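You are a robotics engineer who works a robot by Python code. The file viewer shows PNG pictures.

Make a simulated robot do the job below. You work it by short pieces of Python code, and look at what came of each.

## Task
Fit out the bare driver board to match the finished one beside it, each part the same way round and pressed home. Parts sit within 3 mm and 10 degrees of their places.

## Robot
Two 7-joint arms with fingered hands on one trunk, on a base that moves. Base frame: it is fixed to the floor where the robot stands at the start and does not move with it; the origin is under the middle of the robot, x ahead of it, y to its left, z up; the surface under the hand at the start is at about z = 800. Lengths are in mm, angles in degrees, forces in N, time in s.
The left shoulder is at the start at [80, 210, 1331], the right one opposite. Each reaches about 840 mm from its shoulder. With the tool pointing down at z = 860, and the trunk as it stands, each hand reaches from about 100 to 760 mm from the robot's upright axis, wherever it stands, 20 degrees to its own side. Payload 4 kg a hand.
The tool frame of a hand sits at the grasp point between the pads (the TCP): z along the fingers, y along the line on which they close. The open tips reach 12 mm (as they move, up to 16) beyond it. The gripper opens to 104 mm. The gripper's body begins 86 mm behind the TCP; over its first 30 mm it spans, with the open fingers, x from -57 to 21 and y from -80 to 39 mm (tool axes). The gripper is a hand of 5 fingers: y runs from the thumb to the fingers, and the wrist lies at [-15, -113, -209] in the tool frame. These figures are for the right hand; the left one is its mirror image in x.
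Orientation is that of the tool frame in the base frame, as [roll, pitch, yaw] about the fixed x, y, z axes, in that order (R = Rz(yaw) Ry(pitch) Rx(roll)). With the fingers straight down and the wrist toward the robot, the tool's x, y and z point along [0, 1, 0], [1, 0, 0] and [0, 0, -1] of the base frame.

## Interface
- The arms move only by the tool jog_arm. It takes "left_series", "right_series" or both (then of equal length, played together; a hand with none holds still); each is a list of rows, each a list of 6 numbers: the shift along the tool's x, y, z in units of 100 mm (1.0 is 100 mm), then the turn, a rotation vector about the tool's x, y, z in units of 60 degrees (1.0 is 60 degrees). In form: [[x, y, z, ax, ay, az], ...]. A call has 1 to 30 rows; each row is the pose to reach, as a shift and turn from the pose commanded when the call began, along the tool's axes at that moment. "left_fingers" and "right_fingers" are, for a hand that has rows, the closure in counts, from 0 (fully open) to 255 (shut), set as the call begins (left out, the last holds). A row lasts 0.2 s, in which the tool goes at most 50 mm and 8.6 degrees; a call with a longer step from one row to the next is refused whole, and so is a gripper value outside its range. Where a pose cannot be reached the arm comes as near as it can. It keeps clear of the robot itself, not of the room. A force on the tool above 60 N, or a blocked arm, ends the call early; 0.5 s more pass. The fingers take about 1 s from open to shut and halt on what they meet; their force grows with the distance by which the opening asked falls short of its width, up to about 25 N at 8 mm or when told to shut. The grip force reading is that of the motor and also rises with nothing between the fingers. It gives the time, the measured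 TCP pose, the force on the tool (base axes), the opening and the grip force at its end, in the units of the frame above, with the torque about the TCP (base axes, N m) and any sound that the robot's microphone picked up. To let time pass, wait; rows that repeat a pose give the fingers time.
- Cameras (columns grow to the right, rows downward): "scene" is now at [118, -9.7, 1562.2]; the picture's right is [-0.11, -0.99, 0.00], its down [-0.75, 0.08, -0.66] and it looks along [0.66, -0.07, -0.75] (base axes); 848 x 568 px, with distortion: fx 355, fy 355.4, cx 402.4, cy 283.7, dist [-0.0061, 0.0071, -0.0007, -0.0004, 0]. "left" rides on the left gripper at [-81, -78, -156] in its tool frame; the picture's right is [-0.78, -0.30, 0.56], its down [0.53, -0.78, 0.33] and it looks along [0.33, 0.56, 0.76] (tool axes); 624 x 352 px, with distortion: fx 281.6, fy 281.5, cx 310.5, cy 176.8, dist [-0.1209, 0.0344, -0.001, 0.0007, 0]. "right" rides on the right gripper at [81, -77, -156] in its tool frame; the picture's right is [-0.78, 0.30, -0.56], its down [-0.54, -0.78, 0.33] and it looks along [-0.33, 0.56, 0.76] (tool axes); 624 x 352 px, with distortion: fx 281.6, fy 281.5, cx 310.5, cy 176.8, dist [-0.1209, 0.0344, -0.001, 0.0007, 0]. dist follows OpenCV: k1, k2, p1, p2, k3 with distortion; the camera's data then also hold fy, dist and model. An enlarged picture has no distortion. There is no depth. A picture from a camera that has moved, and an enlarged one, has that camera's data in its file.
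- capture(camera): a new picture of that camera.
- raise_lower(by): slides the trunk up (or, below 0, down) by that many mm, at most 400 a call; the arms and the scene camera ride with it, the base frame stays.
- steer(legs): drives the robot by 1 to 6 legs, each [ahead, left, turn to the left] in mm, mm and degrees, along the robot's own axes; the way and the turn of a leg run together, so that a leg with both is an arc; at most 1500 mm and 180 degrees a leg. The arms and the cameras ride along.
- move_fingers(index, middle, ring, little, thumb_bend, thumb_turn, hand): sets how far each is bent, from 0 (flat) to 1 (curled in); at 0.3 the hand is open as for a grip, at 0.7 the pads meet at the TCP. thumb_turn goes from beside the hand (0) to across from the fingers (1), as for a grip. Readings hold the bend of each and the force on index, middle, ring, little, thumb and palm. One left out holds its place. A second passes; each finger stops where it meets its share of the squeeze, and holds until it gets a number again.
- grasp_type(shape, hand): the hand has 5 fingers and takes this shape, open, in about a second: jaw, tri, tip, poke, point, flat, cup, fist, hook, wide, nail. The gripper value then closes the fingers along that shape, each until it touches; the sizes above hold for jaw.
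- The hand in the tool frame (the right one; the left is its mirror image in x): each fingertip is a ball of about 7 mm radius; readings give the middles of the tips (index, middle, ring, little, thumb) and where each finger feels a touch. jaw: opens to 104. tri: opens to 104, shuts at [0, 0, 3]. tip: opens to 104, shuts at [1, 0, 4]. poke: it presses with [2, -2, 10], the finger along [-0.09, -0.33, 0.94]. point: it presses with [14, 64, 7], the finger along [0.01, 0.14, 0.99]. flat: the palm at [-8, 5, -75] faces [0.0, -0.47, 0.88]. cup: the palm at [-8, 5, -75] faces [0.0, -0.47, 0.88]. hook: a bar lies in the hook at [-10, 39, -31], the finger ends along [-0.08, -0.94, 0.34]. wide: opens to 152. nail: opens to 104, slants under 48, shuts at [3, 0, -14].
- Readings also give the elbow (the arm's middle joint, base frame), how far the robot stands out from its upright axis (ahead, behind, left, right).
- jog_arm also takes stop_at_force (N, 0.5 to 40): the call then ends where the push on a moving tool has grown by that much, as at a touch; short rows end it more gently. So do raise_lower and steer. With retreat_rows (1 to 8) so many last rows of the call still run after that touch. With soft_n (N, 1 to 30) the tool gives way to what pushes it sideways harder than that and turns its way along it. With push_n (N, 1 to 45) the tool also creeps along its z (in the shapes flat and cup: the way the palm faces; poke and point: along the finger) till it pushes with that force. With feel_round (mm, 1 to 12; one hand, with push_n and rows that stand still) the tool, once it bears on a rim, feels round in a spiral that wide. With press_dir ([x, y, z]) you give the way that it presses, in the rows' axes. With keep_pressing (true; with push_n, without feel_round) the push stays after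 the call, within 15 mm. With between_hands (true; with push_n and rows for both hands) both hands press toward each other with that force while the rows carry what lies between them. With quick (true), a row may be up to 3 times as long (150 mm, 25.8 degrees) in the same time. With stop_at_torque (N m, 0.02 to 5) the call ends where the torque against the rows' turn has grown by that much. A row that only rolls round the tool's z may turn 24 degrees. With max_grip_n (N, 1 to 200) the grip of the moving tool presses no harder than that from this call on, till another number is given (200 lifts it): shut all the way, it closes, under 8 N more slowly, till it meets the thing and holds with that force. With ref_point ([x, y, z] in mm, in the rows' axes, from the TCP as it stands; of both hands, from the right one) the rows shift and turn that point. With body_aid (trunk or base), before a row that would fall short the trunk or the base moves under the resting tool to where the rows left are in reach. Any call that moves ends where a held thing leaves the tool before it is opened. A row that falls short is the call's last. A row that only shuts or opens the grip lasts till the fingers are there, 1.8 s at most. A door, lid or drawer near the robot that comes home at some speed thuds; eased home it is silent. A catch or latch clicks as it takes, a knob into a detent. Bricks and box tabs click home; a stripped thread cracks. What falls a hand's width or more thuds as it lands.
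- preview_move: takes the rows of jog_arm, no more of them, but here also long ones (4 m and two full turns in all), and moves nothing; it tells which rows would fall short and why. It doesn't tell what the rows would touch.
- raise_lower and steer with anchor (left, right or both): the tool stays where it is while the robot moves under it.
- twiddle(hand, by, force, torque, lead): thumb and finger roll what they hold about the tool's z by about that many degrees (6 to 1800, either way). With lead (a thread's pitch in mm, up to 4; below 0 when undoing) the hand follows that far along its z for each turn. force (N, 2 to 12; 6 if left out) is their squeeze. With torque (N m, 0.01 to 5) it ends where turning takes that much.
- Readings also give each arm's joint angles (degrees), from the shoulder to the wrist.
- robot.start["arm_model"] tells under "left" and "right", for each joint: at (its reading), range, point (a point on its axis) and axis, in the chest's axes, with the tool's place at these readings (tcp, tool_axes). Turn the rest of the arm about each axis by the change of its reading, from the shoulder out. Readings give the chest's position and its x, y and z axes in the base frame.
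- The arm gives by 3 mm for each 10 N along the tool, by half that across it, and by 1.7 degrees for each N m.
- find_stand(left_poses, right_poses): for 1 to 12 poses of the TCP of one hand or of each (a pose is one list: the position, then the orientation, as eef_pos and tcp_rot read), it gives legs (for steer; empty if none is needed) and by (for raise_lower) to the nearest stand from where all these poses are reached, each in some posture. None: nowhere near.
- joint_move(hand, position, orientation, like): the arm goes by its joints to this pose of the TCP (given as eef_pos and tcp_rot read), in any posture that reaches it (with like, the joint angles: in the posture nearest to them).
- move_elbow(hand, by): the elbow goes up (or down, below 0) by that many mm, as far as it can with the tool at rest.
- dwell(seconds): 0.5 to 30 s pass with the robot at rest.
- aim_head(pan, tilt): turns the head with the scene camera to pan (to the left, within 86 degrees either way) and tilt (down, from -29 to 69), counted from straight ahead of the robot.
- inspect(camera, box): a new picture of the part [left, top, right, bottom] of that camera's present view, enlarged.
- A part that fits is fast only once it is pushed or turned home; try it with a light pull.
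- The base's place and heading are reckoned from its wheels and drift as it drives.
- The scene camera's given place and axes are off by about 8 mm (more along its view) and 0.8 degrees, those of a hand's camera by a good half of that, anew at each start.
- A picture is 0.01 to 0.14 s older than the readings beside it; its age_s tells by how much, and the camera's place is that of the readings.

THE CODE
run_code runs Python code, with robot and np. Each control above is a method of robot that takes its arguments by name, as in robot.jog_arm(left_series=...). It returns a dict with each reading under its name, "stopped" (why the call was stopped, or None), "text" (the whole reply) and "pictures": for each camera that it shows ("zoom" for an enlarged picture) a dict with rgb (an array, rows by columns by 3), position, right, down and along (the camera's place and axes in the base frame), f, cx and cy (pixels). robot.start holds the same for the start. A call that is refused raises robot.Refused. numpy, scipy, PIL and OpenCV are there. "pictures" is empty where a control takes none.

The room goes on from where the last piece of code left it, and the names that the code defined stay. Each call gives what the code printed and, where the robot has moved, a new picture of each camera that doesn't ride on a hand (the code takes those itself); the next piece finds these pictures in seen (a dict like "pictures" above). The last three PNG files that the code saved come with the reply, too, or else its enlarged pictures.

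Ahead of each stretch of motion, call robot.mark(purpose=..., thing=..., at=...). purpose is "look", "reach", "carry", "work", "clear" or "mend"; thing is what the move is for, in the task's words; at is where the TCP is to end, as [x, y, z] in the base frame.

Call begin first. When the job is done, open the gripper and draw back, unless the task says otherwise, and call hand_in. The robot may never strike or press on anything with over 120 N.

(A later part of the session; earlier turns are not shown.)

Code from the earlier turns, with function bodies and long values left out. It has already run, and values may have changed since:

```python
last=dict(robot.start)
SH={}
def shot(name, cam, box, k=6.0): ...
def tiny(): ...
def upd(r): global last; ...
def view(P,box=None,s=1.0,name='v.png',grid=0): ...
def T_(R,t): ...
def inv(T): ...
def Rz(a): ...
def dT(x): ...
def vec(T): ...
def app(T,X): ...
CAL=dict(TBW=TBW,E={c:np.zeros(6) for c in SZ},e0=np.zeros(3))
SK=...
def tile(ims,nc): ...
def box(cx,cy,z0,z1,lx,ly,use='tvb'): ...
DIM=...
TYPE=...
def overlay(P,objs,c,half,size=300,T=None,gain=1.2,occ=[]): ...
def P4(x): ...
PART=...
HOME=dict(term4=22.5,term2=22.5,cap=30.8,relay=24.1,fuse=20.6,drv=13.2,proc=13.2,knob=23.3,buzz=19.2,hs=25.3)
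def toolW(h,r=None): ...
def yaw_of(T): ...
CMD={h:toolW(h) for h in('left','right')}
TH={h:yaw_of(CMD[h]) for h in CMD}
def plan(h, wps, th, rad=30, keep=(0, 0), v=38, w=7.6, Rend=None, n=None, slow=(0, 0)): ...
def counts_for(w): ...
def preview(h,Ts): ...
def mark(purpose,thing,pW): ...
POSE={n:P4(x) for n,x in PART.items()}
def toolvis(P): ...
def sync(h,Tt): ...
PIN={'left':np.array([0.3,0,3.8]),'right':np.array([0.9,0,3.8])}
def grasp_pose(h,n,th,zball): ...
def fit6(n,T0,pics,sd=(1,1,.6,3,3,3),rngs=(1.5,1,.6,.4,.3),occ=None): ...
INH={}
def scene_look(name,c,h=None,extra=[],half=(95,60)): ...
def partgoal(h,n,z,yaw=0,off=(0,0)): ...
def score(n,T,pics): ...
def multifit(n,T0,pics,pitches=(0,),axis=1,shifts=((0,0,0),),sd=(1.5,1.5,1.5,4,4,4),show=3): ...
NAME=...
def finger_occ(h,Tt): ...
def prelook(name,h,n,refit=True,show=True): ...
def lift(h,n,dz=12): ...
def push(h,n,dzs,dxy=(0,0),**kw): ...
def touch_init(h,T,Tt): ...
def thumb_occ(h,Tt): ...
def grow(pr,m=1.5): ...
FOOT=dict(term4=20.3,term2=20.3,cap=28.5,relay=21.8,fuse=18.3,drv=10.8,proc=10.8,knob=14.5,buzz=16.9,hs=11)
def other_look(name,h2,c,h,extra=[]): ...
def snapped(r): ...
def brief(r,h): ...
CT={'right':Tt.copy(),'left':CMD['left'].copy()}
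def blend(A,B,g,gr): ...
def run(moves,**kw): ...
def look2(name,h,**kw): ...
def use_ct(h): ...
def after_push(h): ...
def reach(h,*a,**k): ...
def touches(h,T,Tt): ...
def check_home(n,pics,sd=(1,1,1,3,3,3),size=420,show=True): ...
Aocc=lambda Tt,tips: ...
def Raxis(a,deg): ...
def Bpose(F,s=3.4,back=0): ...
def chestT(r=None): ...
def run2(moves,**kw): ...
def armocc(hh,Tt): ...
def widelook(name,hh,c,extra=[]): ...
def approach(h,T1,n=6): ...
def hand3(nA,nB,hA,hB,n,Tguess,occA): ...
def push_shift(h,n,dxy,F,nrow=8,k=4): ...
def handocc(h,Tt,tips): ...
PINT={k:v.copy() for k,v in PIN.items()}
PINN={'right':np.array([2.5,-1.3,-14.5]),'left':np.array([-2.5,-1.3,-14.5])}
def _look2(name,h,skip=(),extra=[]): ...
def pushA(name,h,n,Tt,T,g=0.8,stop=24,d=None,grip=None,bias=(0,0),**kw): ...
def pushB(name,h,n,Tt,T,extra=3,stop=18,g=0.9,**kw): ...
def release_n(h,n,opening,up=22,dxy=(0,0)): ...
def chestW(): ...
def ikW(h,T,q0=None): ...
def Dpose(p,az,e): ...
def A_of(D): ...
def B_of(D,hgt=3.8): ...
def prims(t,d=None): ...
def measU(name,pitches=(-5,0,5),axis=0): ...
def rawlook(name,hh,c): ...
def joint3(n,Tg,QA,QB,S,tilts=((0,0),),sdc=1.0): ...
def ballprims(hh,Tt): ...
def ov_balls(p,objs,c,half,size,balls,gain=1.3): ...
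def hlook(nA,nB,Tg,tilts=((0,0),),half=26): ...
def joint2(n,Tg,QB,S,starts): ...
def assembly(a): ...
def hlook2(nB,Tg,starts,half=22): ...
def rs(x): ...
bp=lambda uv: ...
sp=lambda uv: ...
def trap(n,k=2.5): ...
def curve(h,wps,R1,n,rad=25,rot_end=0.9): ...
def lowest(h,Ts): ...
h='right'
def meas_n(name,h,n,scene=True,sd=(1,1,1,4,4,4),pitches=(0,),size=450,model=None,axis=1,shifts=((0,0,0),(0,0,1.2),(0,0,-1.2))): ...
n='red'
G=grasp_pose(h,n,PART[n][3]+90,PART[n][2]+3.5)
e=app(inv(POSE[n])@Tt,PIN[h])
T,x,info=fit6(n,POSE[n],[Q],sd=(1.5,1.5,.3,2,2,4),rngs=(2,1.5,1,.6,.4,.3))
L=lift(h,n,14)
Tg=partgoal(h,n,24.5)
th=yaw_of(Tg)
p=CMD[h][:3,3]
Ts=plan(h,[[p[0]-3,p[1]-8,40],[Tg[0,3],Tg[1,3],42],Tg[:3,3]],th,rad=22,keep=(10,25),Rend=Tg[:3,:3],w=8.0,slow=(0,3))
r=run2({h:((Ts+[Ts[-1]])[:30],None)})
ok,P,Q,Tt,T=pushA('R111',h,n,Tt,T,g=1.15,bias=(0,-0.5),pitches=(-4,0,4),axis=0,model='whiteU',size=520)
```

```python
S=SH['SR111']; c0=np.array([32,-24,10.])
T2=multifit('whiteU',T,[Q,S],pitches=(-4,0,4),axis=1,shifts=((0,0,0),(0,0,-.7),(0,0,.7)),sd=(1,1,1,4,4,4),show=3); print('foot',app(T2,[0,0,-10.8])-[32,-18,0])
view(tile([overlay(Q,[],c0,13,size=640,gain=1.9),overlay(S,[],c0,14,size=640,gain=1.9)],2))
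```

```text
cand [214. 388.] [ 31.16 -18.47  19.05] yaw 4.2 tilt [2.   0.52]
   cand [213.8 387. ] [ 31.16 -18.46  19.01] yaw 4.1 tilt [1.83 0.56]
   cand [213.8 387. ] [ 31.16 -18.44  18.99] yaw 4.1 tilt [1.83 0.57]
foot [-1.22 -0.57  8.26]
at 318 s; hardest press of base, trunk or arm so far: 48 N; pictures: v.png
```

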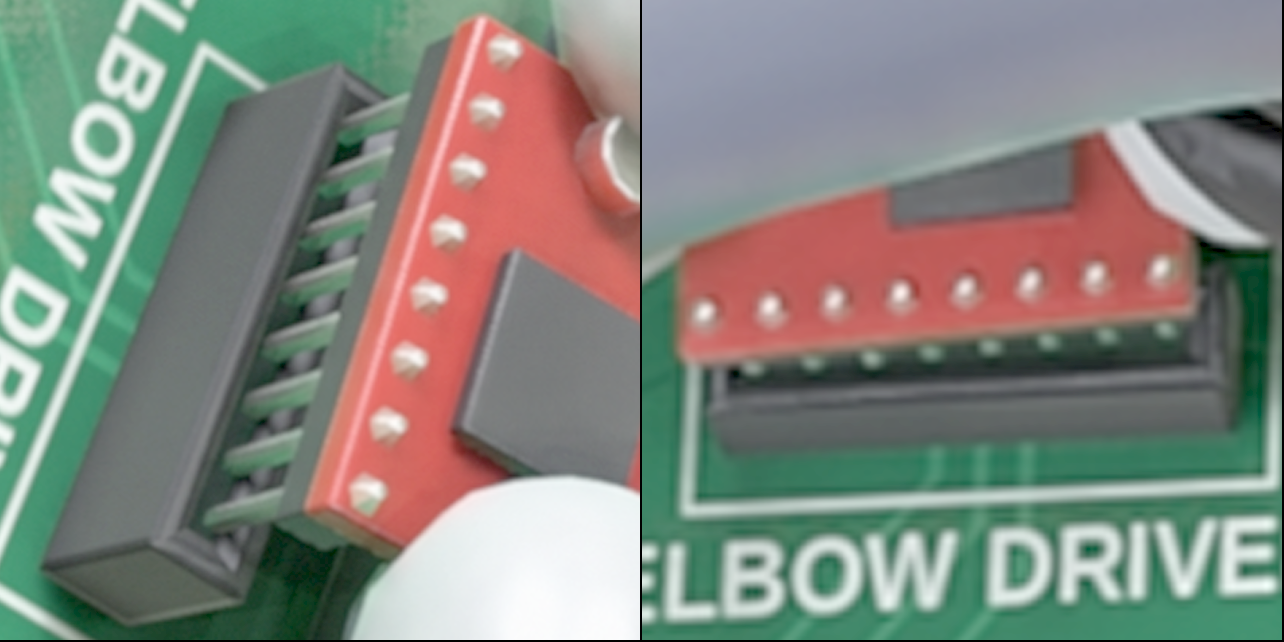

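```python
T0=CMD[h].copy(); piv=T[:3,3]; d=T[2,3]-HOME['drv']+3.5
def adj(a,z): return T_(np.eye(3),piv+[1.3*a,0.1*a,-z])@T_(Rz(-2.0*a),[0,0,0])@T_(np.eye(3),-piv)@T0
Ts=[adj(.7,0),adj(1,0.3)]+[adj(1,z) for z in np.linspace(0,d,5)[1:]]+[adj(1,d)]; mark('work',NAME[n],Ts[-1][:3,3])
r=run({h:(Ts,None)},stop_at_force=16); print(snapped(r))
if r['stopped']: after_push(h)
P,Q,Tt,T=meas_n('R112',h,n,pitches=(-3,0,3),size=520); INH[h]=inv(Tt)@T
```

```text
r t 319.1 W [ 31.7 -12.5   2.6] F [-1.8, -2.7, 13.7] w 16.7 ff 12.3 0.1 19.6 q [-8, -7, -27, 110, 22, -77, -51] ['heard: snap', 'hardest press of base, trunk or arm so far: 48 N']
True
  tool [ 31.4 -13.9   2.2] th 88.4 vs CT [-1.3  0.7  7.3] [0.31 0.61 0.12]
   cand [140.5 243. ] [ 32.   -18.15  13.04] yaw 0.8 tilt [-1.74  0.07]
   cand [140.4 243. ] [ 32.   -18.15  13.04] yaw 0.8 tilt [-1.73  0.07]
  in-hand change [ 0.  -0.   0.9  0.2 -4.2 -1.5] scores [[101.0, 118.0], [39.0, 125.0]] balls [array([-15.9,  -0.2,   3. ]), array([15.8,  0. ,  4.4])]
  off [-0.   -0.15] foot [ 0.33 -0.17  2.25]
at 319 s; hardest press of base, trunk or arm so far: 48 N; pictures: scene, v.png
```

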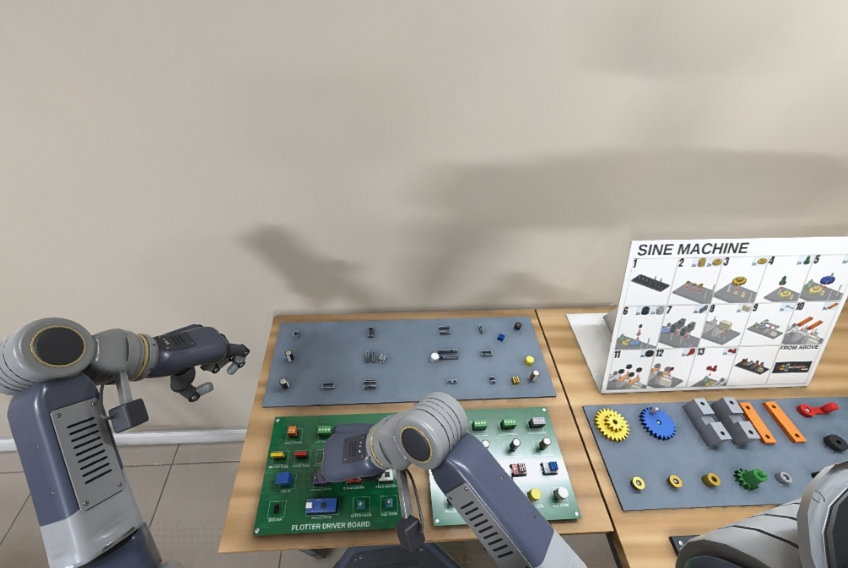

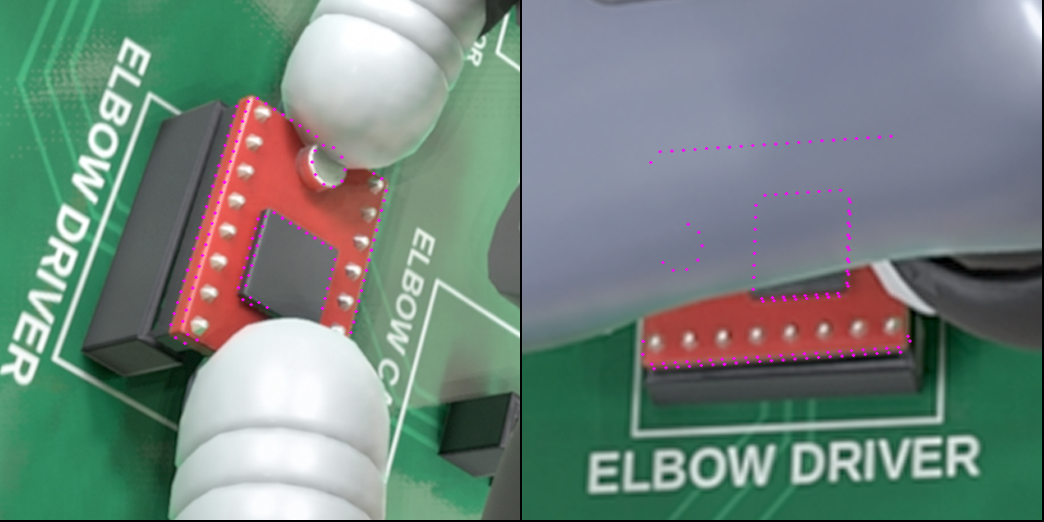

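```python
r=release_n(h,n,31,up=42,dxy=(0.5,0.5))
P,Q,Tt=look2('R113',h,skip=[n]); P['occ']=finger_occ(h,Tt)
S=scene_look('SR113',np.array([30,-10,0.]),h,extra=[(POSE[n],prims('drv'))])
T=check_home(n,[P,S],show=False)
mark('reach',NAME['hsS'],POSE['hsS'][:3,3])
r=upd(robot.grasp_type(shape='tip',hand='right')); PIN['right']=PINT['right']
n='hsS'; print(PART[n],PART['hsG'],PART['hsB'],SK['hsS'],SK['hsG'],SK['hsB'])
r=reach(h,n,PART[n][3],4.5,22,zc=50)
P,Q,Tt=prelook('R114',h,n)
```

```text
r t 319.8 W [ 31.1 -13.5   3.4] F [0.3, 2.9, 1.7] w 15.4 ff 11.1 0.0 16.6 q [-8, -7, -27, 110, 22, -77, -50] ['hardest press of base, trunk or arm so far: 48 N']
r t 321.9 W [ 31.5 -13.4  44.2] F [-0.4, -0.5, 0.0] w 32.1 ff 0.0 0.0 0.0 q [-9, -3, -28, 115, 22, -85, -45] ['hardest press of base, trunk or arm so far: 48 N']
  tool [ 32.1 -14.4  43.7] th 88.3 vs CT [-1.  -0.2  1.1] [0.02 0.06 0.08]
  home check red [-0.06 -0.1  -0.26  1.59  0.09  0.96] [[109.0, 172.0], [79.0, 115.0]]
[ 80.33 199.53   5.71 -25.06] [339.45 141.58   5.6    2.64] [333.28 240.96   5.54  54.64] (34, -18) (-18, -18) (86, -18)
r t 327.5 W [ 81.1 200.5   9.6] F [0.3, -0.5, 0.6] w 20.2 ff 0.0 0.1 0.0 q [-18, 23, -26, 81, -25, -91, 71] ['hardest press of base, trunk or arm so far: 48 N']
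  tool [ 79.7 201.1   9.4] th -25.2 vs CT [-1.1  0.6  1.4] [-0.28  0.   -0.14]
  refit d [ 0.17 -0.19  0.4 ] inl 1.00 n 111
  pinch centre in part [-1.49  0.2   0.2 ] tips [-0.5, 18.0, 4.2] [-0.4, -18.6, 3.0]
at 328 s; hardest press of base, trunk or arm so far: 48 N; pictures: scene, v.png
```

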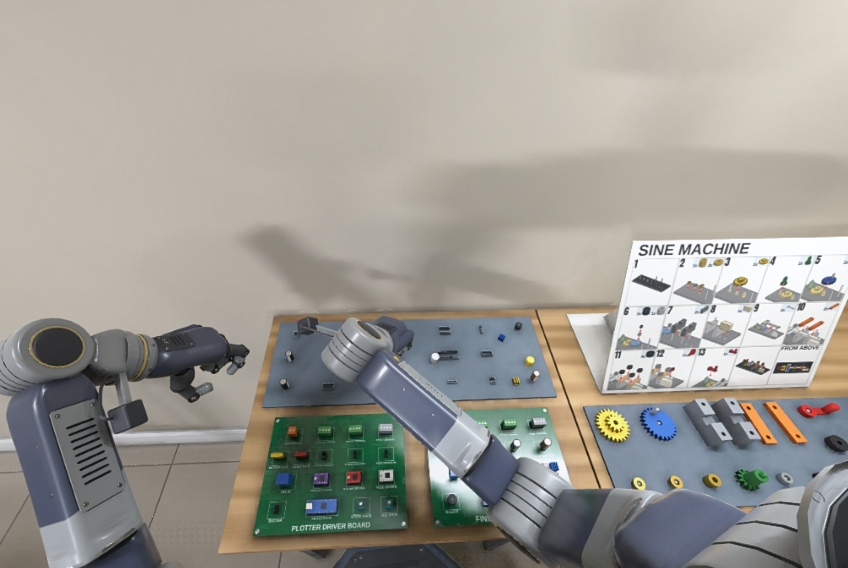

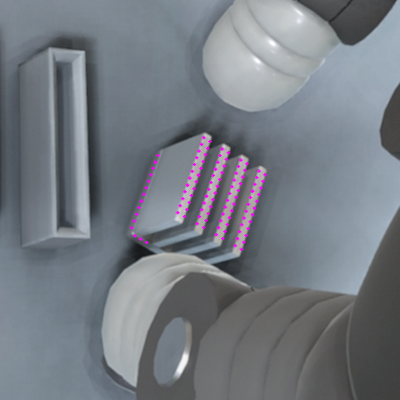

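```python
def grip2(name,h,n,Tt,th,zball,force,gain=1.0,tol=(0.8,0.7),width=None):
    sync(h,Tt); CT[h]=blend(CT[h],Tt,.7,.7); G=grasp_pose(h,n,th,zball); G[:3,3]=Tt[:3,3]+gain*(G[:3,3]-Tt[:3,3]); mark('reach',NAME[n],G[:3,3])
    if np.linalg.norm(G[:3,3]-Tt[:3,3])>0.5:
        run2({h:([blend(Tt,G,.6,.6),G],None)}); P,Q,Tt=look2(name+'a',h)
    e=inv(Tt[:3,:3] if False else Tt)[:3,:3]@(app(Tt,PIN[h])-np.r_[POSE[n][:2,3],zball]); print('  pinch error (tool axes)',e.round(2),'F',last[h+'_force'])
    if abs(e[0])>tol[0] or abs(e[2])>tol[1]:
        sync(h,Tt); G=Tt@dT(np.r_[-0.8*e,0,0,0]); run2({h:([G,G],None)}); P,Q,Tt=look2(name+'b',h); e=Tt[:3,:3].T@(app(Tt,PIN[h])-np.r_[POSE[n][:2,3],zball]); print('  pinch error (tool axes)',e.round(2))
        if abs(e[0])>tol[0]+0.4: tiny(); raise RuntimeError('off centre')
    r=run2({h:([CMD[h]],255 if width is None else counts_for(width))},max_grip_n=force)
    P,Q,Tt=look2(name,h,skip=[n]); Q['occ']=thumb_occ(h,Tt); c=[]
    for Ti in (POSE[n],touch_init(h,POSE[n],Tt)):
        T,x,info=fit6(n,Ti,[Q],sd=(1.5,1.5,.3,3,3,4),rngs=(2,1.5,1,.6,.4,.3)); c.append((score(n,T,[Q]),T))
    c.sort(key=lambda o:-o[0][0]); T=c[0][1]; print('  moved',vec(inv(POSE[n])@T).round(1),'score',np.round(c[0][0])); touches(h,T,Tt)
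    print('  balls',[app(inv(T)@Tt,last[h+'_fingertips'][i]).round(1) for i in(0,4)])
    INH[h]=inv(Tt)@T; view(overlay(Q,[(T,prims(TYPE[n]))],T[:3,3]-[0,0,5],20,size=360,occ=Q['occ']),name='g.png'); return P,Q,Tt,T
_brief0=brief
def brief(r,h):
    T=toolW(h,r); ex=[l for l in r['text'].split('\n') if not l.startswith(('left_','right_','time','trunk travel','robot x','stands out','chest','head pan','left joints allow','right joints allow','hardest press'))]
    ff=r[h+'_finger forces']; print(h[0],'t',r['time'],'W',T[:3,3].round(1),'F',r[h+'_force'],'w',r[h+'_gripper_width'],'ff',ff[0],ff[1],ff[4],'elb z %.0f'%app(inv(CAL['TBW']),r[h+'_elbow'])[2],ex or '')
PIN['right']=np.array([-0.2,-0.9,3.5])
P,Q,Tt,T=grip2('R115',h,n,Tt,PART[n][3],3.0,7)
```

```text
r t 328.3 W [ 81.1 199.7   6.8] F [0.0, 0.1, 0.9] w 20.3 ff 0.1 0.0 1.1 elb z 139 
  tool [ 80.1 199.8   6.5] th -24.4 vs CT [-0.8 -0.4  0.2] [0.01 0.16 0.26]
  pinch error (tool axes) [ 0.33 -0.66  0.03] F [0.0, 0.1, 0.9]
r t 329.0 W [ 81.4 199.9   7.1] F [-0.4, -0.5, 2.4] w 7.3 ff 4.6 0.1 1.8 elb z 136 
  tool [ 80.2 199.8   6.4] th -24.5 vs CT [-0.4 -0.2  0.1] [-0.1   0.09  0.09]
  moved [ 0.   2.9 -0.  -0.3 -1.3  0.9] score [ 85. 108.]
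   touch [[-3.6, 8.4, -8.4], None, [-0.7, -8.3, -2.7]]
  balls [array([-1.6, 10.2, -3.1]), array([ -1.2, -14.5,  -2.3])]
at 329 s; hardest press of base, trunk or arm so far: 48 N; pictures: scene, g.png
```

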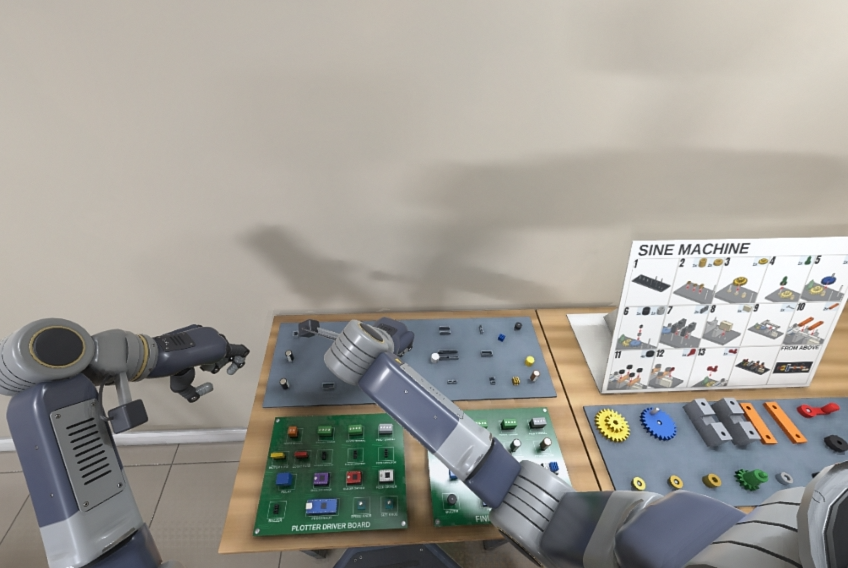

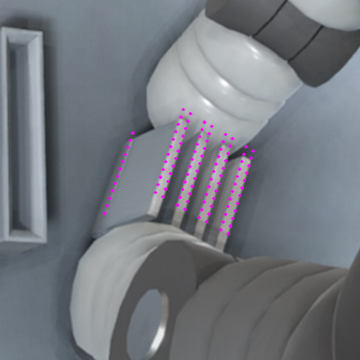

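```python
INH[h]=inv(Tt)@POSE[n]@dT([0,0.7,0,0,0,0]); use_ct(h); T0=CMD[h].copy(); POSE[n]=None
L=[T_(T0[:3,:3],T0[:3,3]+[0,0,z]) for z in(0.8,1.2,5,12,12)]; mark('carry',NAME[n],L[-1][:3,3])
r=run2({h:(L,None)}); print(r['right_fingertips'],r.get('right_touch'))
P,Q,Tt,T=meas_n('R116',h,n,scene=False,sd=(1,1,.4,4,4,4),pitches=(0,),shifts=((0,0,0),(0,1,0),(0,-1,0),(1,0,0),(-1,0,0)))
```

```text
r t 330.3 W [ 81.4 200.8  18.7] F [-1.1, 0.1, 0.7] w 9.5 ff 6.5 0.0 6.5 elb z 137 
[[0.9, 10.5, 4.6], [-7.8, -3.5, -56.0], [-25.4, -6.7, -64.1], [-37.2, -5.4, -69.2], [1.1, -10.7, 3.3]] [[0.7, 8.0, 3.9], None, None, None, [-0.1, -5.7, 2.7]]
  tool [ 80.2 199.9  17.9] th -24.5 vs CT [-0.4 -0.1 -0.5] [-0.09  0.1   0.08]
   cand [70.1 90. ] [ 81.52 200.89  17.25] yaw -22.7 tilt [-0.86  1.45]
   cand [65.2 80. ] [ 81.14 199.96  17.26] yaw -22.5 tilt [-0.97  1.37]
  in-hand change [ 0.4  1.   0.1 -1.  -1.4  2. ] scores [[70.0, 90.0]] balls [array([-1.6,  9.2, -3.8]), array([ -2.4, -12. ,  -2.8])]
  off [ 47.52 218.89] foot [ 47.68 218.61   6.26]
at 330 s; hardest press of base, trunk or arm so far: 48 N; pictures: scene, v.png
```

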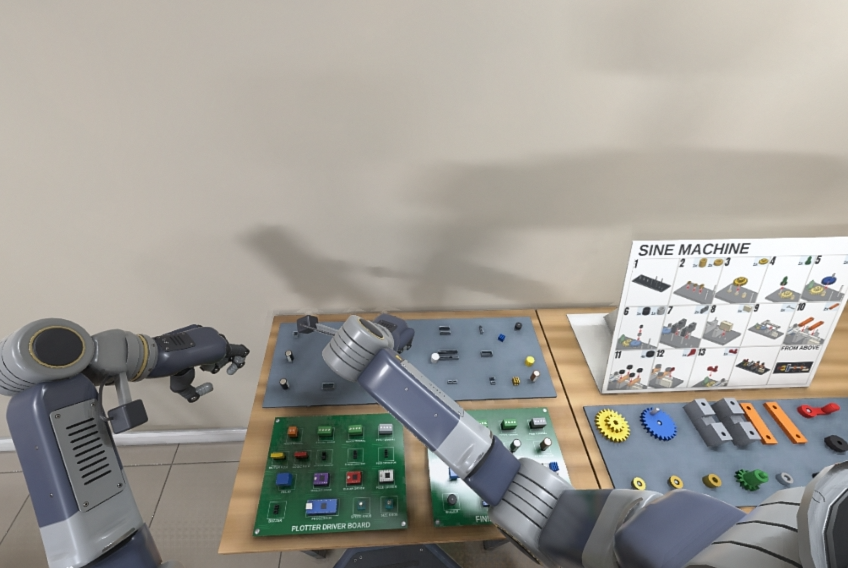

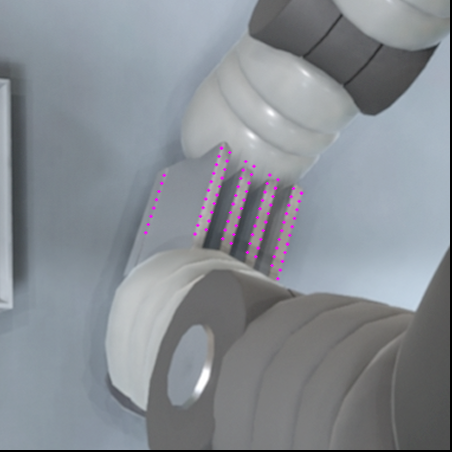

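```python
def carry2(h,n,Tt,T,ztop,zc=52,yaw=0,via=[],keep=(10,20),hold=1,other={}):
    INH[h]=inv(Tt)@T if T is not None else INH[h]; use_ct(h); Tg=partgoal(h,n,ztop,yaw); th=TH[h]+(yaw_of(Tg)-TH[h]+180)%360-180; p=CMD[h][:3,3]
    Ts=plan(h,[[p[0],p[1],zc]]+via+[[Tg[0,3],Tg[1,3],max(zc,Tg[2,3]+16)],Tg[:3,3]],th,rad=22,keep=keep,Rend=Tg[:3,:3],w=8.0,slow=(0,3)); pv=preview(h,Ts); print('  rows',len(Ts),'th %.1f'%th,lowest(h,Ts),pv[:21])
    assert pv.startswith('every row'),pv
    mark('carry',NAME[n],Tg[:3,3]); return run2({h:((Ts+[Ts[-1]]*hold)[:30],None),**other})
HS=((0,0,0),(0,1,0),(0,-1,0),(0,0,1),(0,0,-1))
r=carry2(h,n,Tt,T,30.5)
P,Q,Tt,T=meas_n('R117',h,n,sd=(1,1,.7,3,3,3),shifts=HS)
```

```text
rows 11 th -1.8 wrist 234 cam 181 base 111 every row is in reach
r t 333.0 W [ 32.9 -19.4  29.3] F [0.8, -0.3, -0.5] w 9.5 ff 6.5 0.1 6.6 elb z 119 
  tool [ 32.8 -19.3  29. ] th -1.9 vs CT [-0.4  0.1 -2.1] [ 0.05 -0.1  -0.1 ]
   cand [ 67.9 208. ] [ 33.26 -16.84  28.99] yaw -0.9 tilt [5.   0.06]
   cand [ 66.3 199. ] [ 33.17 -17.85  29.12] yaw -1.6 tilt [4.91 0.5 ]
  in-hand change [-0.4  1.   0.6 -0.2  5.1 -0.8] scores [[58.0, 102.0], [10.0, 106.0]] balls [array([-0.9,  8.1, -4.5]), array([ -1.5, -13.1,  -3.6])]
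  off [-0.74  1.16] foot [-1.7   1.15 18.04]
at 333 s; hardest press of base, trunk or arm so far: 48 N; pictures: scene, v.png
```

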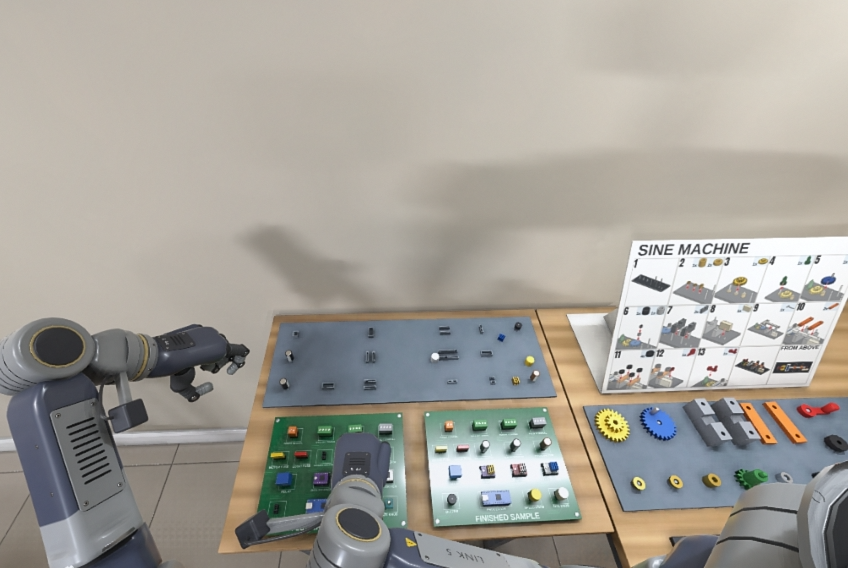

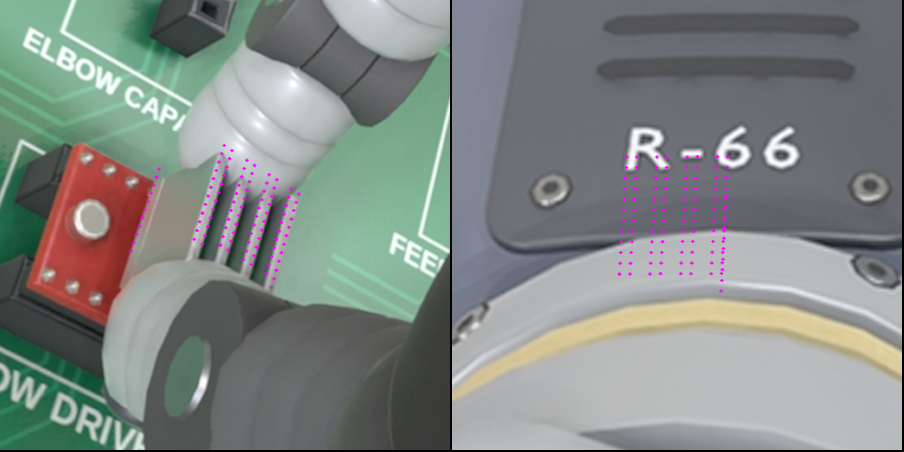

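```python
_p1=prims
def prims(t,d=None):
    if t=='hs':
        d=DIM['hs']; return [box(x*(d['lx']-1)/3,0,-d['h']+1.5,0,1.0,d['ly'],'tv' if x==-1.5 else 't') for x in(-1.5,-.5,.5,1.5)]+[box(0,0,-d['h'],-d['h']+1.5,d['lx'],d['ly'],'bv')]
    return _p1(t,d)
T0=Tt@INH[h]; Q['occ']=[(Tt,[(a,b,c-1.2) for a,b,c in finger_occ(h,Tt)[0][1]])]
T=multifit(n,T0,[Q],pitches=(-4,0,4),shifts=((0,0,0),(0,1,0),(0,-1,0)),sd=(1,1,.3,3,3,3),show=3); print(vec(inv(T0)@T).round(1),[app(inv(T)@Tt,last[h+'_fingertips'][i]).round(1) for i in(0,4)],'foot',app(T,[0,0,-11])-[34,-18,0])
O=other_look('OR117','left',T[:3,3],h)
SS=shot('Ssample','scene',[420,400,590,535],6)
view(tile([overlay(Q,[(T,prims('hs'))],T[:3,3]-[0,0,6],16,size=560,gain=1.2)]+([overlay(O,[(T,prims('hs'))],T[:3,3]-[0,0,6],20,size=560)] if O is not None else []),2))
view(SS,name='w.png')
```

```text
cand [ 83. 112.] [ 33.51 -18.13  28.45] yaw 0.6 tilt [ 0.16 -1.13]
   cand [ 82.3 112. ] [ 33.54 -18.05  28.4 ] yaw 0.4 tilt [ 0.15 -0.54]
   cand [ 82. 113.] [ 33.57 -17.98  28.35] yaw 0.2 tilt [ 0.18 -0.3 ]
[-0.1 -0.3  0.   1.1  0.3  0.7] [array([-1.3,  9.4, -4. ]), array([ -2.4, -11.8,  -2.7])] foot [-0.52  0.09 17.45]
at 333 s; hardest press of base, trunk or arm so far: 48 N; pictures: v.png, w.png
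```

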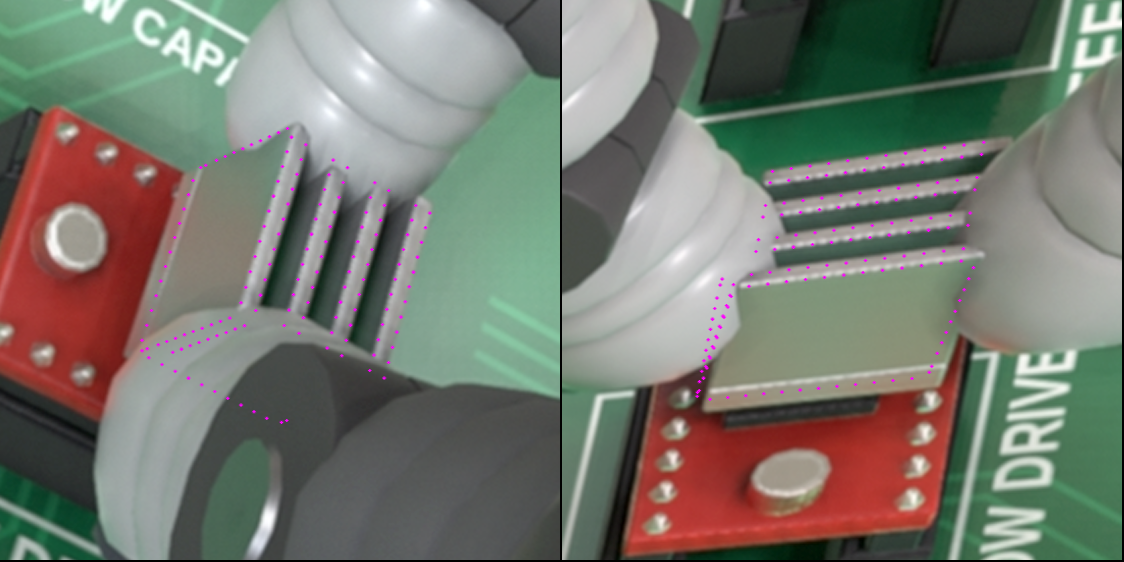

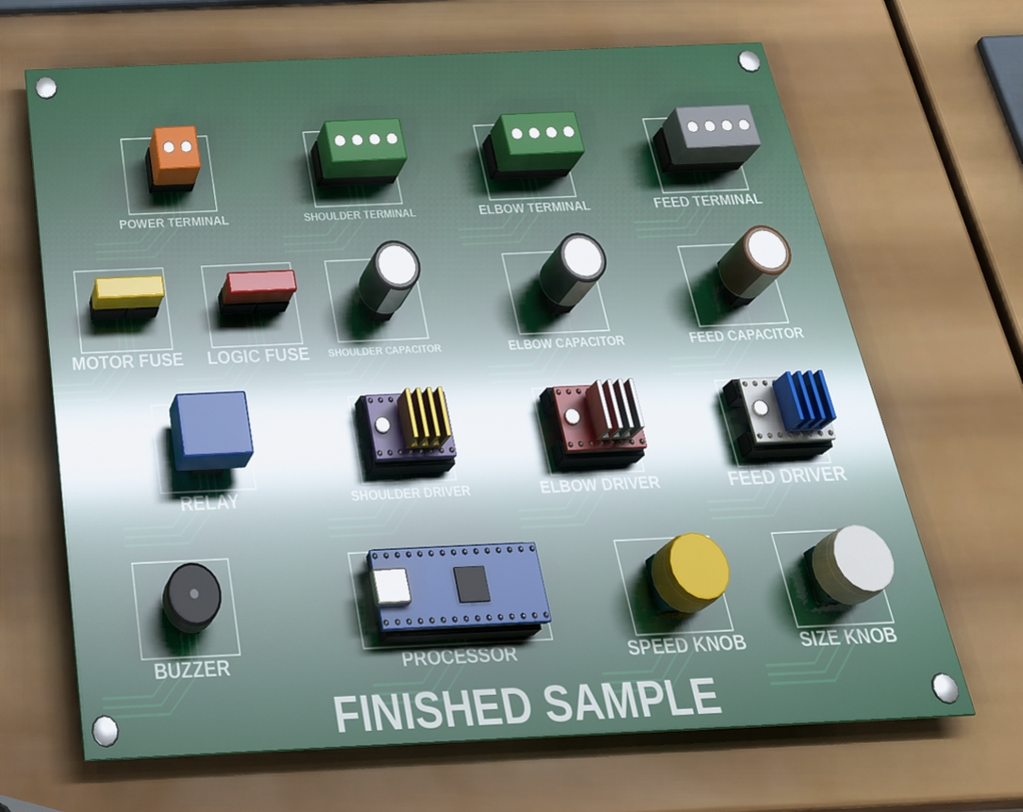

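```python
def meas_o(name,h,n,sd=(1,1,.7,3,3,3),pitches=(0,),axis=1,shifts=((0,0,0),),size=450,scene=False):
    t=TYPE[n]; h2='left' if h=='right' else 'right'; Tg=CT[h]@INH[h]
    if abs(last[h+'_force'][2])>2: Tg[2,3]+=toolW(h)[2,3]-CT[h][2,3]
    P,Q,Tt=look2(name,h,extra=[(Tg,grow(prims(t)))]); oc=[(Tt,[(a,b,c-1.2) for a,b,c in finger_occ(h,Tt)[0][1]])]; Q['occ']=oc; pics=[Q]; T0=Tt@INH[h]
    O=other_look('O'+name,h2,T0[:3,3],h,extra=[(T0,prims(t))])
    if O is not None: O['occ']=[(Tt,[(a,b,c-1.2) for a,b,c in handocc(h,Tt,last[h+'_fingertips'])[0][1]])]; pics.append(O)
    if scene: S=scene_look('S'+name,np.array([np.clip(T0[0,3],-30,40),np.clip(T0[1,3],-10,10),0.]),h,extra=[(T0,prims(t))]); pics.append(S)
    T=multifit(n,T0,pics,pitches=pitches,axis=axis,shifts=shifts,sd=sd,show=1)
    print('  in-hand change',vec(inv(T0)@T).round(1),'scores',[np.round(score(n,T,[p])).tolist() for p in pics],'balls',[app(inv(T)@Tt,last[h+'_fingertips'][i]).round(1) for i in(0,4)])
    print('  off',(T[:2,3]-SK[n]).round(2),'foot',(app(T,[0,0,-FOOT[t]])-[*SK[n],0]).round(2))
    view(tile([overlay(p,[(T,prims(t))],T[:3,3]-[0,0,6],19,size=size,gain=1.3,occ=p['occ']) for p in pics],len(pics))); return P,Q,Tt,T
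DIM['hs']['h']=11.3; FOOT['hs']=11.3
O['occ']=Q['occ']; T=multifit(n,T,[Q,O],shifts=((0,0,0),(0,-.7,0),(0,0,-.5)),sd=(1,1,.7,3,3,3),show=2)
f=app(T,[0,0,-11.3])-[34,-18,0]; print(f)
sync(h,Tt); CT[h]=Tt.copy(); INH[h]=inv(Tt)@T; d=f[2]-14.2
r=push(h,n,[0.2,0.6,d*0.6,d,d+1.5,d+3,d+4,d+4],-0.9*f[:2],stop_at_force=12); print(r.get('right_touch'))
if r['stopped']: after_push(h)
P,Q,Tt,T=meas_o('R118',h,n,shifts=((0,0,0),(0,0,1),(0,0,2),(0,0,-1)))
```

```text
cand [147.5 254. ] [ 33.4  -18.39  28.69] yaw -0.4 tilt [3.48 0.56]
   cand [147.5 254. ] [ 33.4  -18.38  28.69] yaw -0.3 tilt [3.47 0.55]
[-1.29 -0.5  17.41]
r t 334.7 W [ 35.7 -17.8  25.4] F [1.4, 1.6, 3.7] w 9.7 ff 7.4 0.1 7.0 elb z 118 ['heard: snap']
   tips [0.9, 10.5, 4.6] [1.1, -10.7, 3.3] mean F None
[[1.3, 6.5, 3.4], None, None, None, [1.5, -4.8, 3.5]]
  tool [ 34.9 -19.2  25.1] th -1.9 vs CT [ 0.9 -0.3  3.4] [0.04 0.09 0.01]
   cand [155. 265.] [ 35.16 -18.03  25.4 ] yaw -1.0 tilt [2.86 0.65]
  in-hand change [-0.4  0.2  0.5 -0.1 -0.7 -0.6] scores [[85.0, 122.0], [70.0, 143.0]] balls [array([-0.9,  9.5, -4.6]), array([ -1.4, -11.7,  -3.9])]
  off [ 1.16 -0.03] foot [ 0.6  -0.16 14.11]
at 335 s; hardest press of base, trunk or arm so far: 48 N; pictures: scene, v.png
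```

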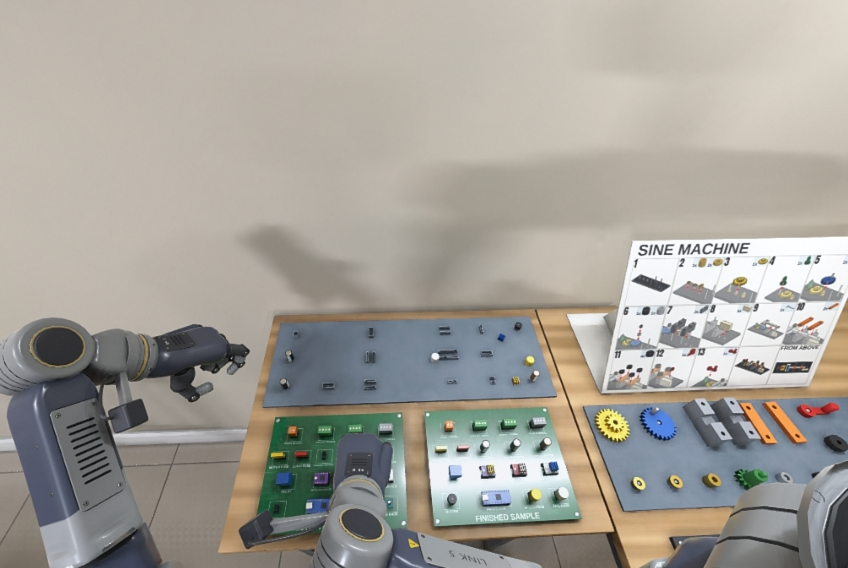

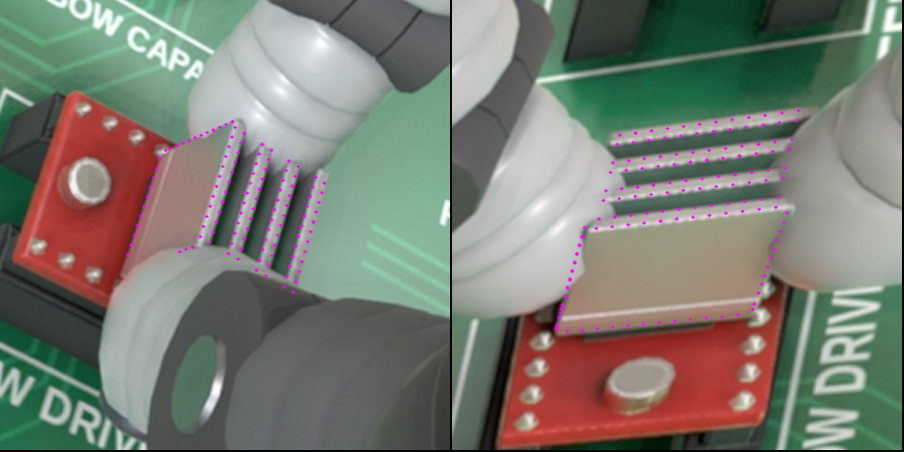

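```python
HOME['hs']=25.4
def release2(h,n,opening,up=14):
    Fz=max(0,last[h+'_force'][2]); T0=CMD[h].copy(); d=0.45*Fz if Fz>5 else max(0,toolW(h)[2,3]-T0[2,3]-0.5)
    Ts=[T_(T0[:3,:3],T0[:3,3]+[0,0,z]) for z in (d,d+1,d+up*0.45,d+up)]; mark('clear',NAME[n],Ts[-1][:3,3])
    POSE[n]=P4([*SK[n],HOME[TYPE[n]],0]); return run2({h:(Ts,counts_for(opening))})
r=release2(h,n,21)
O=other_look('OR119','left',POSE[n][:3,3],h); O['occ']=[]; T=check_home(n,[O],show=False); imA=overlay(O,[(T,prims('hs'))],T[:3,3]-[0,0,6],19,size=400)
PIN['right']=np.array([0.5,-0.6,3.5])
n='hsG'; r=reach(h,n,PART[n][3],5.5,21,zc=55)
P,Q,Tt=prelook('R119',h,n,show=False)
view(tile([imA,overlay(P,[(POSE[n],prims('hs'))],POSE[n][:3,3]+[12,0,0],40,size=400,occ=Q['occ'])],2))
```

```text
r t 336.0 W [ 35.9 -19.8  40.2] F [0.0, -0.3, 0.4] w 19.8 ff 0.1 0.0 0.0 elb z 121 
  home check hsS [-0.21  0.01  0.38  0.65  0.34  0.04] [[89.0, 154.0]]
r t 339.5 W [340.8 142.6  10.6] F [0.4, -0.9, 0.8] w 20.9 ff 0.1 0.0 0.0 elb z 124 
  tool [340.8 141.9  10. ] th 2.8 vs CT [ 0.9 -0.3  1. ] [0.11 0.02 0.12]
  refit d [0.1  0.6  0.58] inl 0.87 n 139
  pinch centre in part [ 0.73 -0.89  0.85] tips [0.7, 17.5, 3.7] [0.4, -17.8, 2.7]
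at 340 s; hardest press of base, trunk or arm so far: 48 N; pictures: scene, t.png, v.png
```

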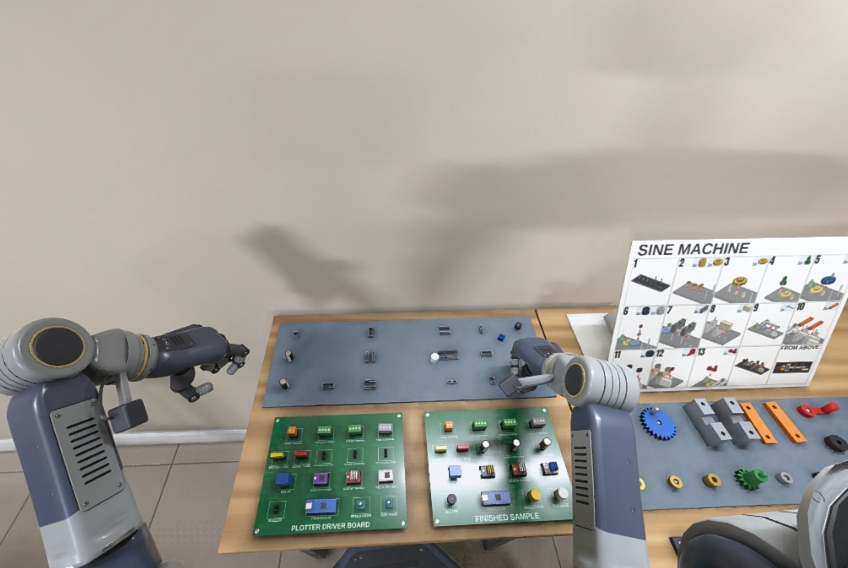

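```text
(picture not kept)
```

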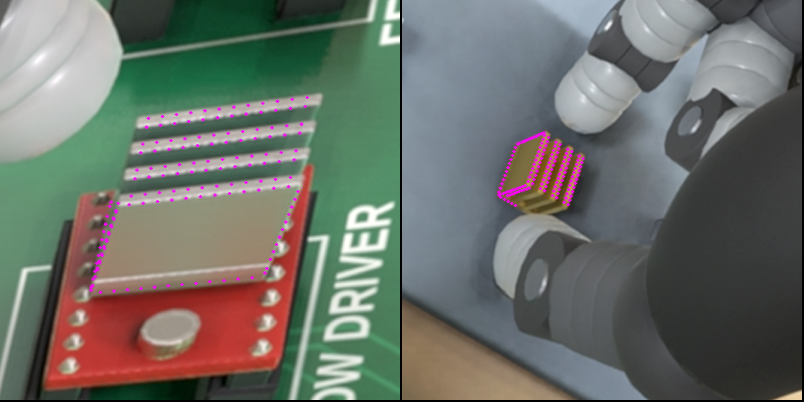

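```python
P,Q,Tt,T=grip2('R120',h,n,Tt,PART[n][3],3.3,7)
print(last['right_finger forces'])
```

```text
r t 340.3 W [340.5 144.6   6.4] F [0.0, -0.2, -0.2] w 20.9 ff 0.1 0.0 0.0 elb z 126 
  tool [339.4 143.8   7. ] th 3.3 vs CT [-0.4  1.   0.4] [0.16 0.13 0.16]
  pinch error (tool axes) [ 0.52  1.05 -0.19] F [0.0, -0.2, -0.2]
r t 341.4 W [340.8 144.3   6.2] F [-0.3, 0.8, -0.1] w 10.7 ff 5.6 0.0 5.7 elb z 126 
  tool [339.8 143.4   6.8] th 3.3 vs CT [0.1 0.1 0.1] [0.07 0.1  0.09]
  moved [ 0.5  0.6  0.   2.3 -1.6  2.6] score [78. 97.]
   touch [[-0.8, 6.1, -3.4], None, [-0.3, -6.8, -0.1]]
  balls [array([-1. ,  9.9, -3.1]), array([ -1.2, -12.4,   0.3])]
[5.6, 0.0, 0.1, 0.0, 5.7, 0.0]
at 341 s; hardest press of base, trunk or arm so far: 48 N; pictures: scene, g.png
```

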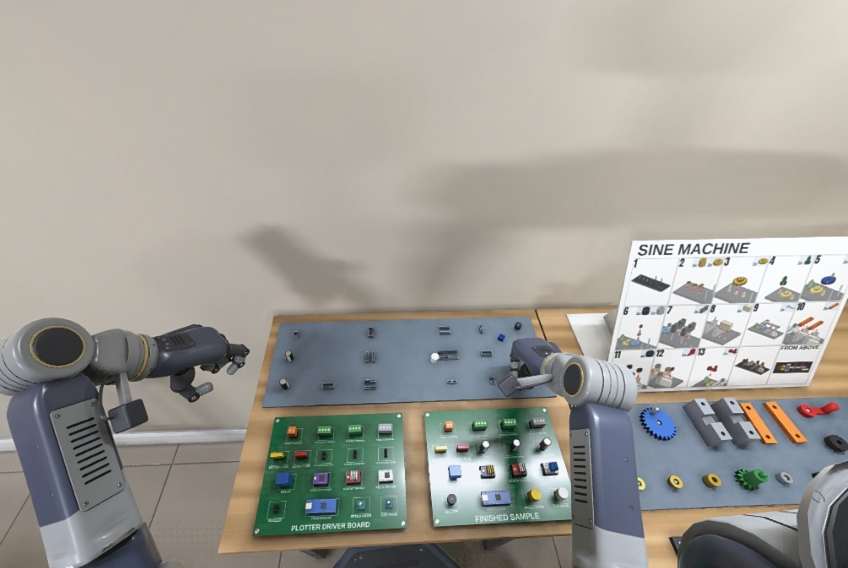

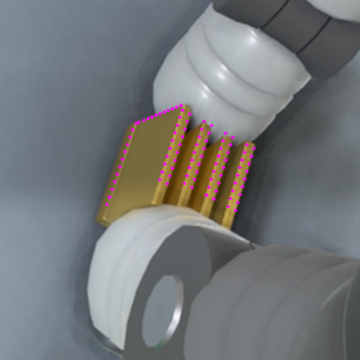

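```python
print(last['right_fingertips'],last['right_touch'],Tt[:3,3],np.degrees(Tt[:2,2]))
T2,x,info=fit6(n,POSE[n]@dT([.5,.6,0,0,0,2]),[Q],sd=(1,1,.05,.1,.1,4)); print([app(inv(T2)@Tt,last[h+'_fingertips'][i]).round(1) for i in(0,4)]); touches(h,T2,Tt)
Qs=SH['R116z']; 
view(tile([overlay(Q,[(T2,prims('hs'))],app(Tt,[0,0,6]),18,size=560),overlay(Qs,[],app(toolvis(Qs),[0,0,6]),18,size=560)],2))
```

```text
[[1.1, 9.4, 4.0], [-9.3, -2.9, -48.7], [-25.1, -6.5, -58.2], [-36.2, -7.9, -64.4], [0.4, -13.0, 1.4]] [[0.7, 5.6, 4.4], None, None, None, [-0.2, -7.4, 1.6]] [339.79 143.39   6.84] [-0.14  0.1 ]
[array([-1.1,  9.9, -2.7]), array([ -1.1, -12.6,  -0.2])]
   touch [[-0.8, 6.0, -3.2], None, [-0.3, -7.0, -0.4]]
at 341 s; hardest press of base, trunk or arm so far: 48 N; pictures: v.png
```

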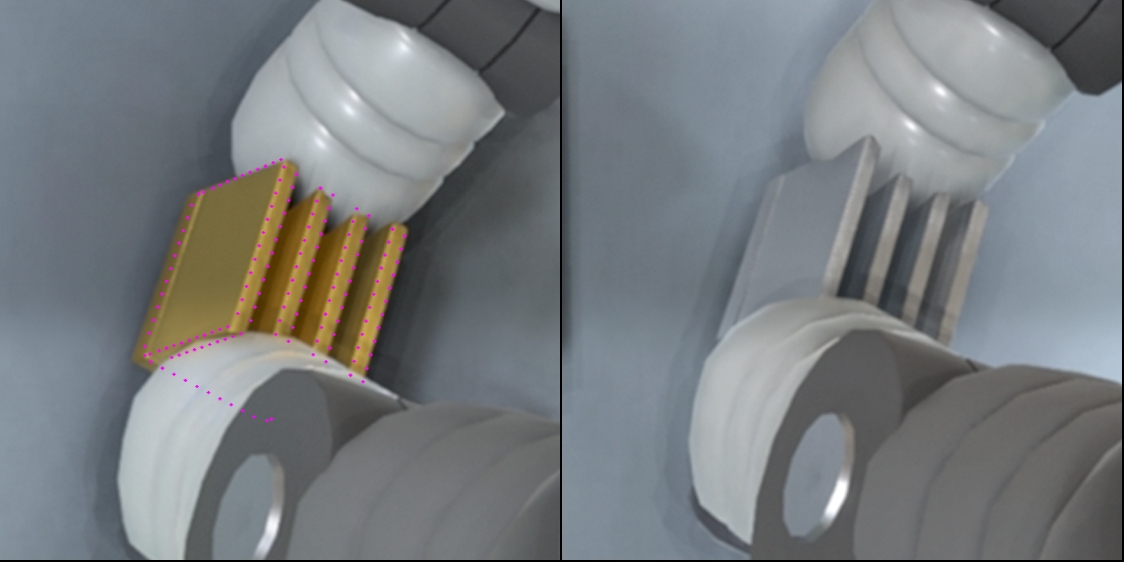

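```python
POSE[n]=None; r=carry2(h,n,Tt,T2,30.5,keep=(20,20))
P,Q,Tt,T=meas_o('R121',h,n,shifts=((0,0,0),(0,1,0),(0,-1,0),(0,0,-1)),pitches=(0,))
```

```text
rows 15 th -1.9 wrist 223 cam 170 base 100 every row is in reach
r t 344.8 W [-17.  -17.9  31.6] F [-0.5, 0.7, -1.1] w 9.1 ff 6.2 0.0 6.3 elb z 125 
  tool [-17.8 -18.3  31.4] th -1.8 vs CT [ 0.5 -0.7 -0.3] [-0.17  0.03  0.05]
   cand [175.6 274. ] [-17.94 -18.56  30.33] yaw 0.2 tilt [2.47 0.19]
  in-hand change [-0.4  0.1  0.1 -0.   2.4  0.1] scores [[89.0, 130.0], [87.0, 144.0]] balls [array([-0.3, 10. , -2.9]), array([ -0.3, -12.4,  -1.5])]
  off [ 0.06 -0.56] foot [-0.43 -0.6  19.04]
at 345 s; hardest press of base, trunk or arm so far: 48 N; pictures: scene, v.png
```

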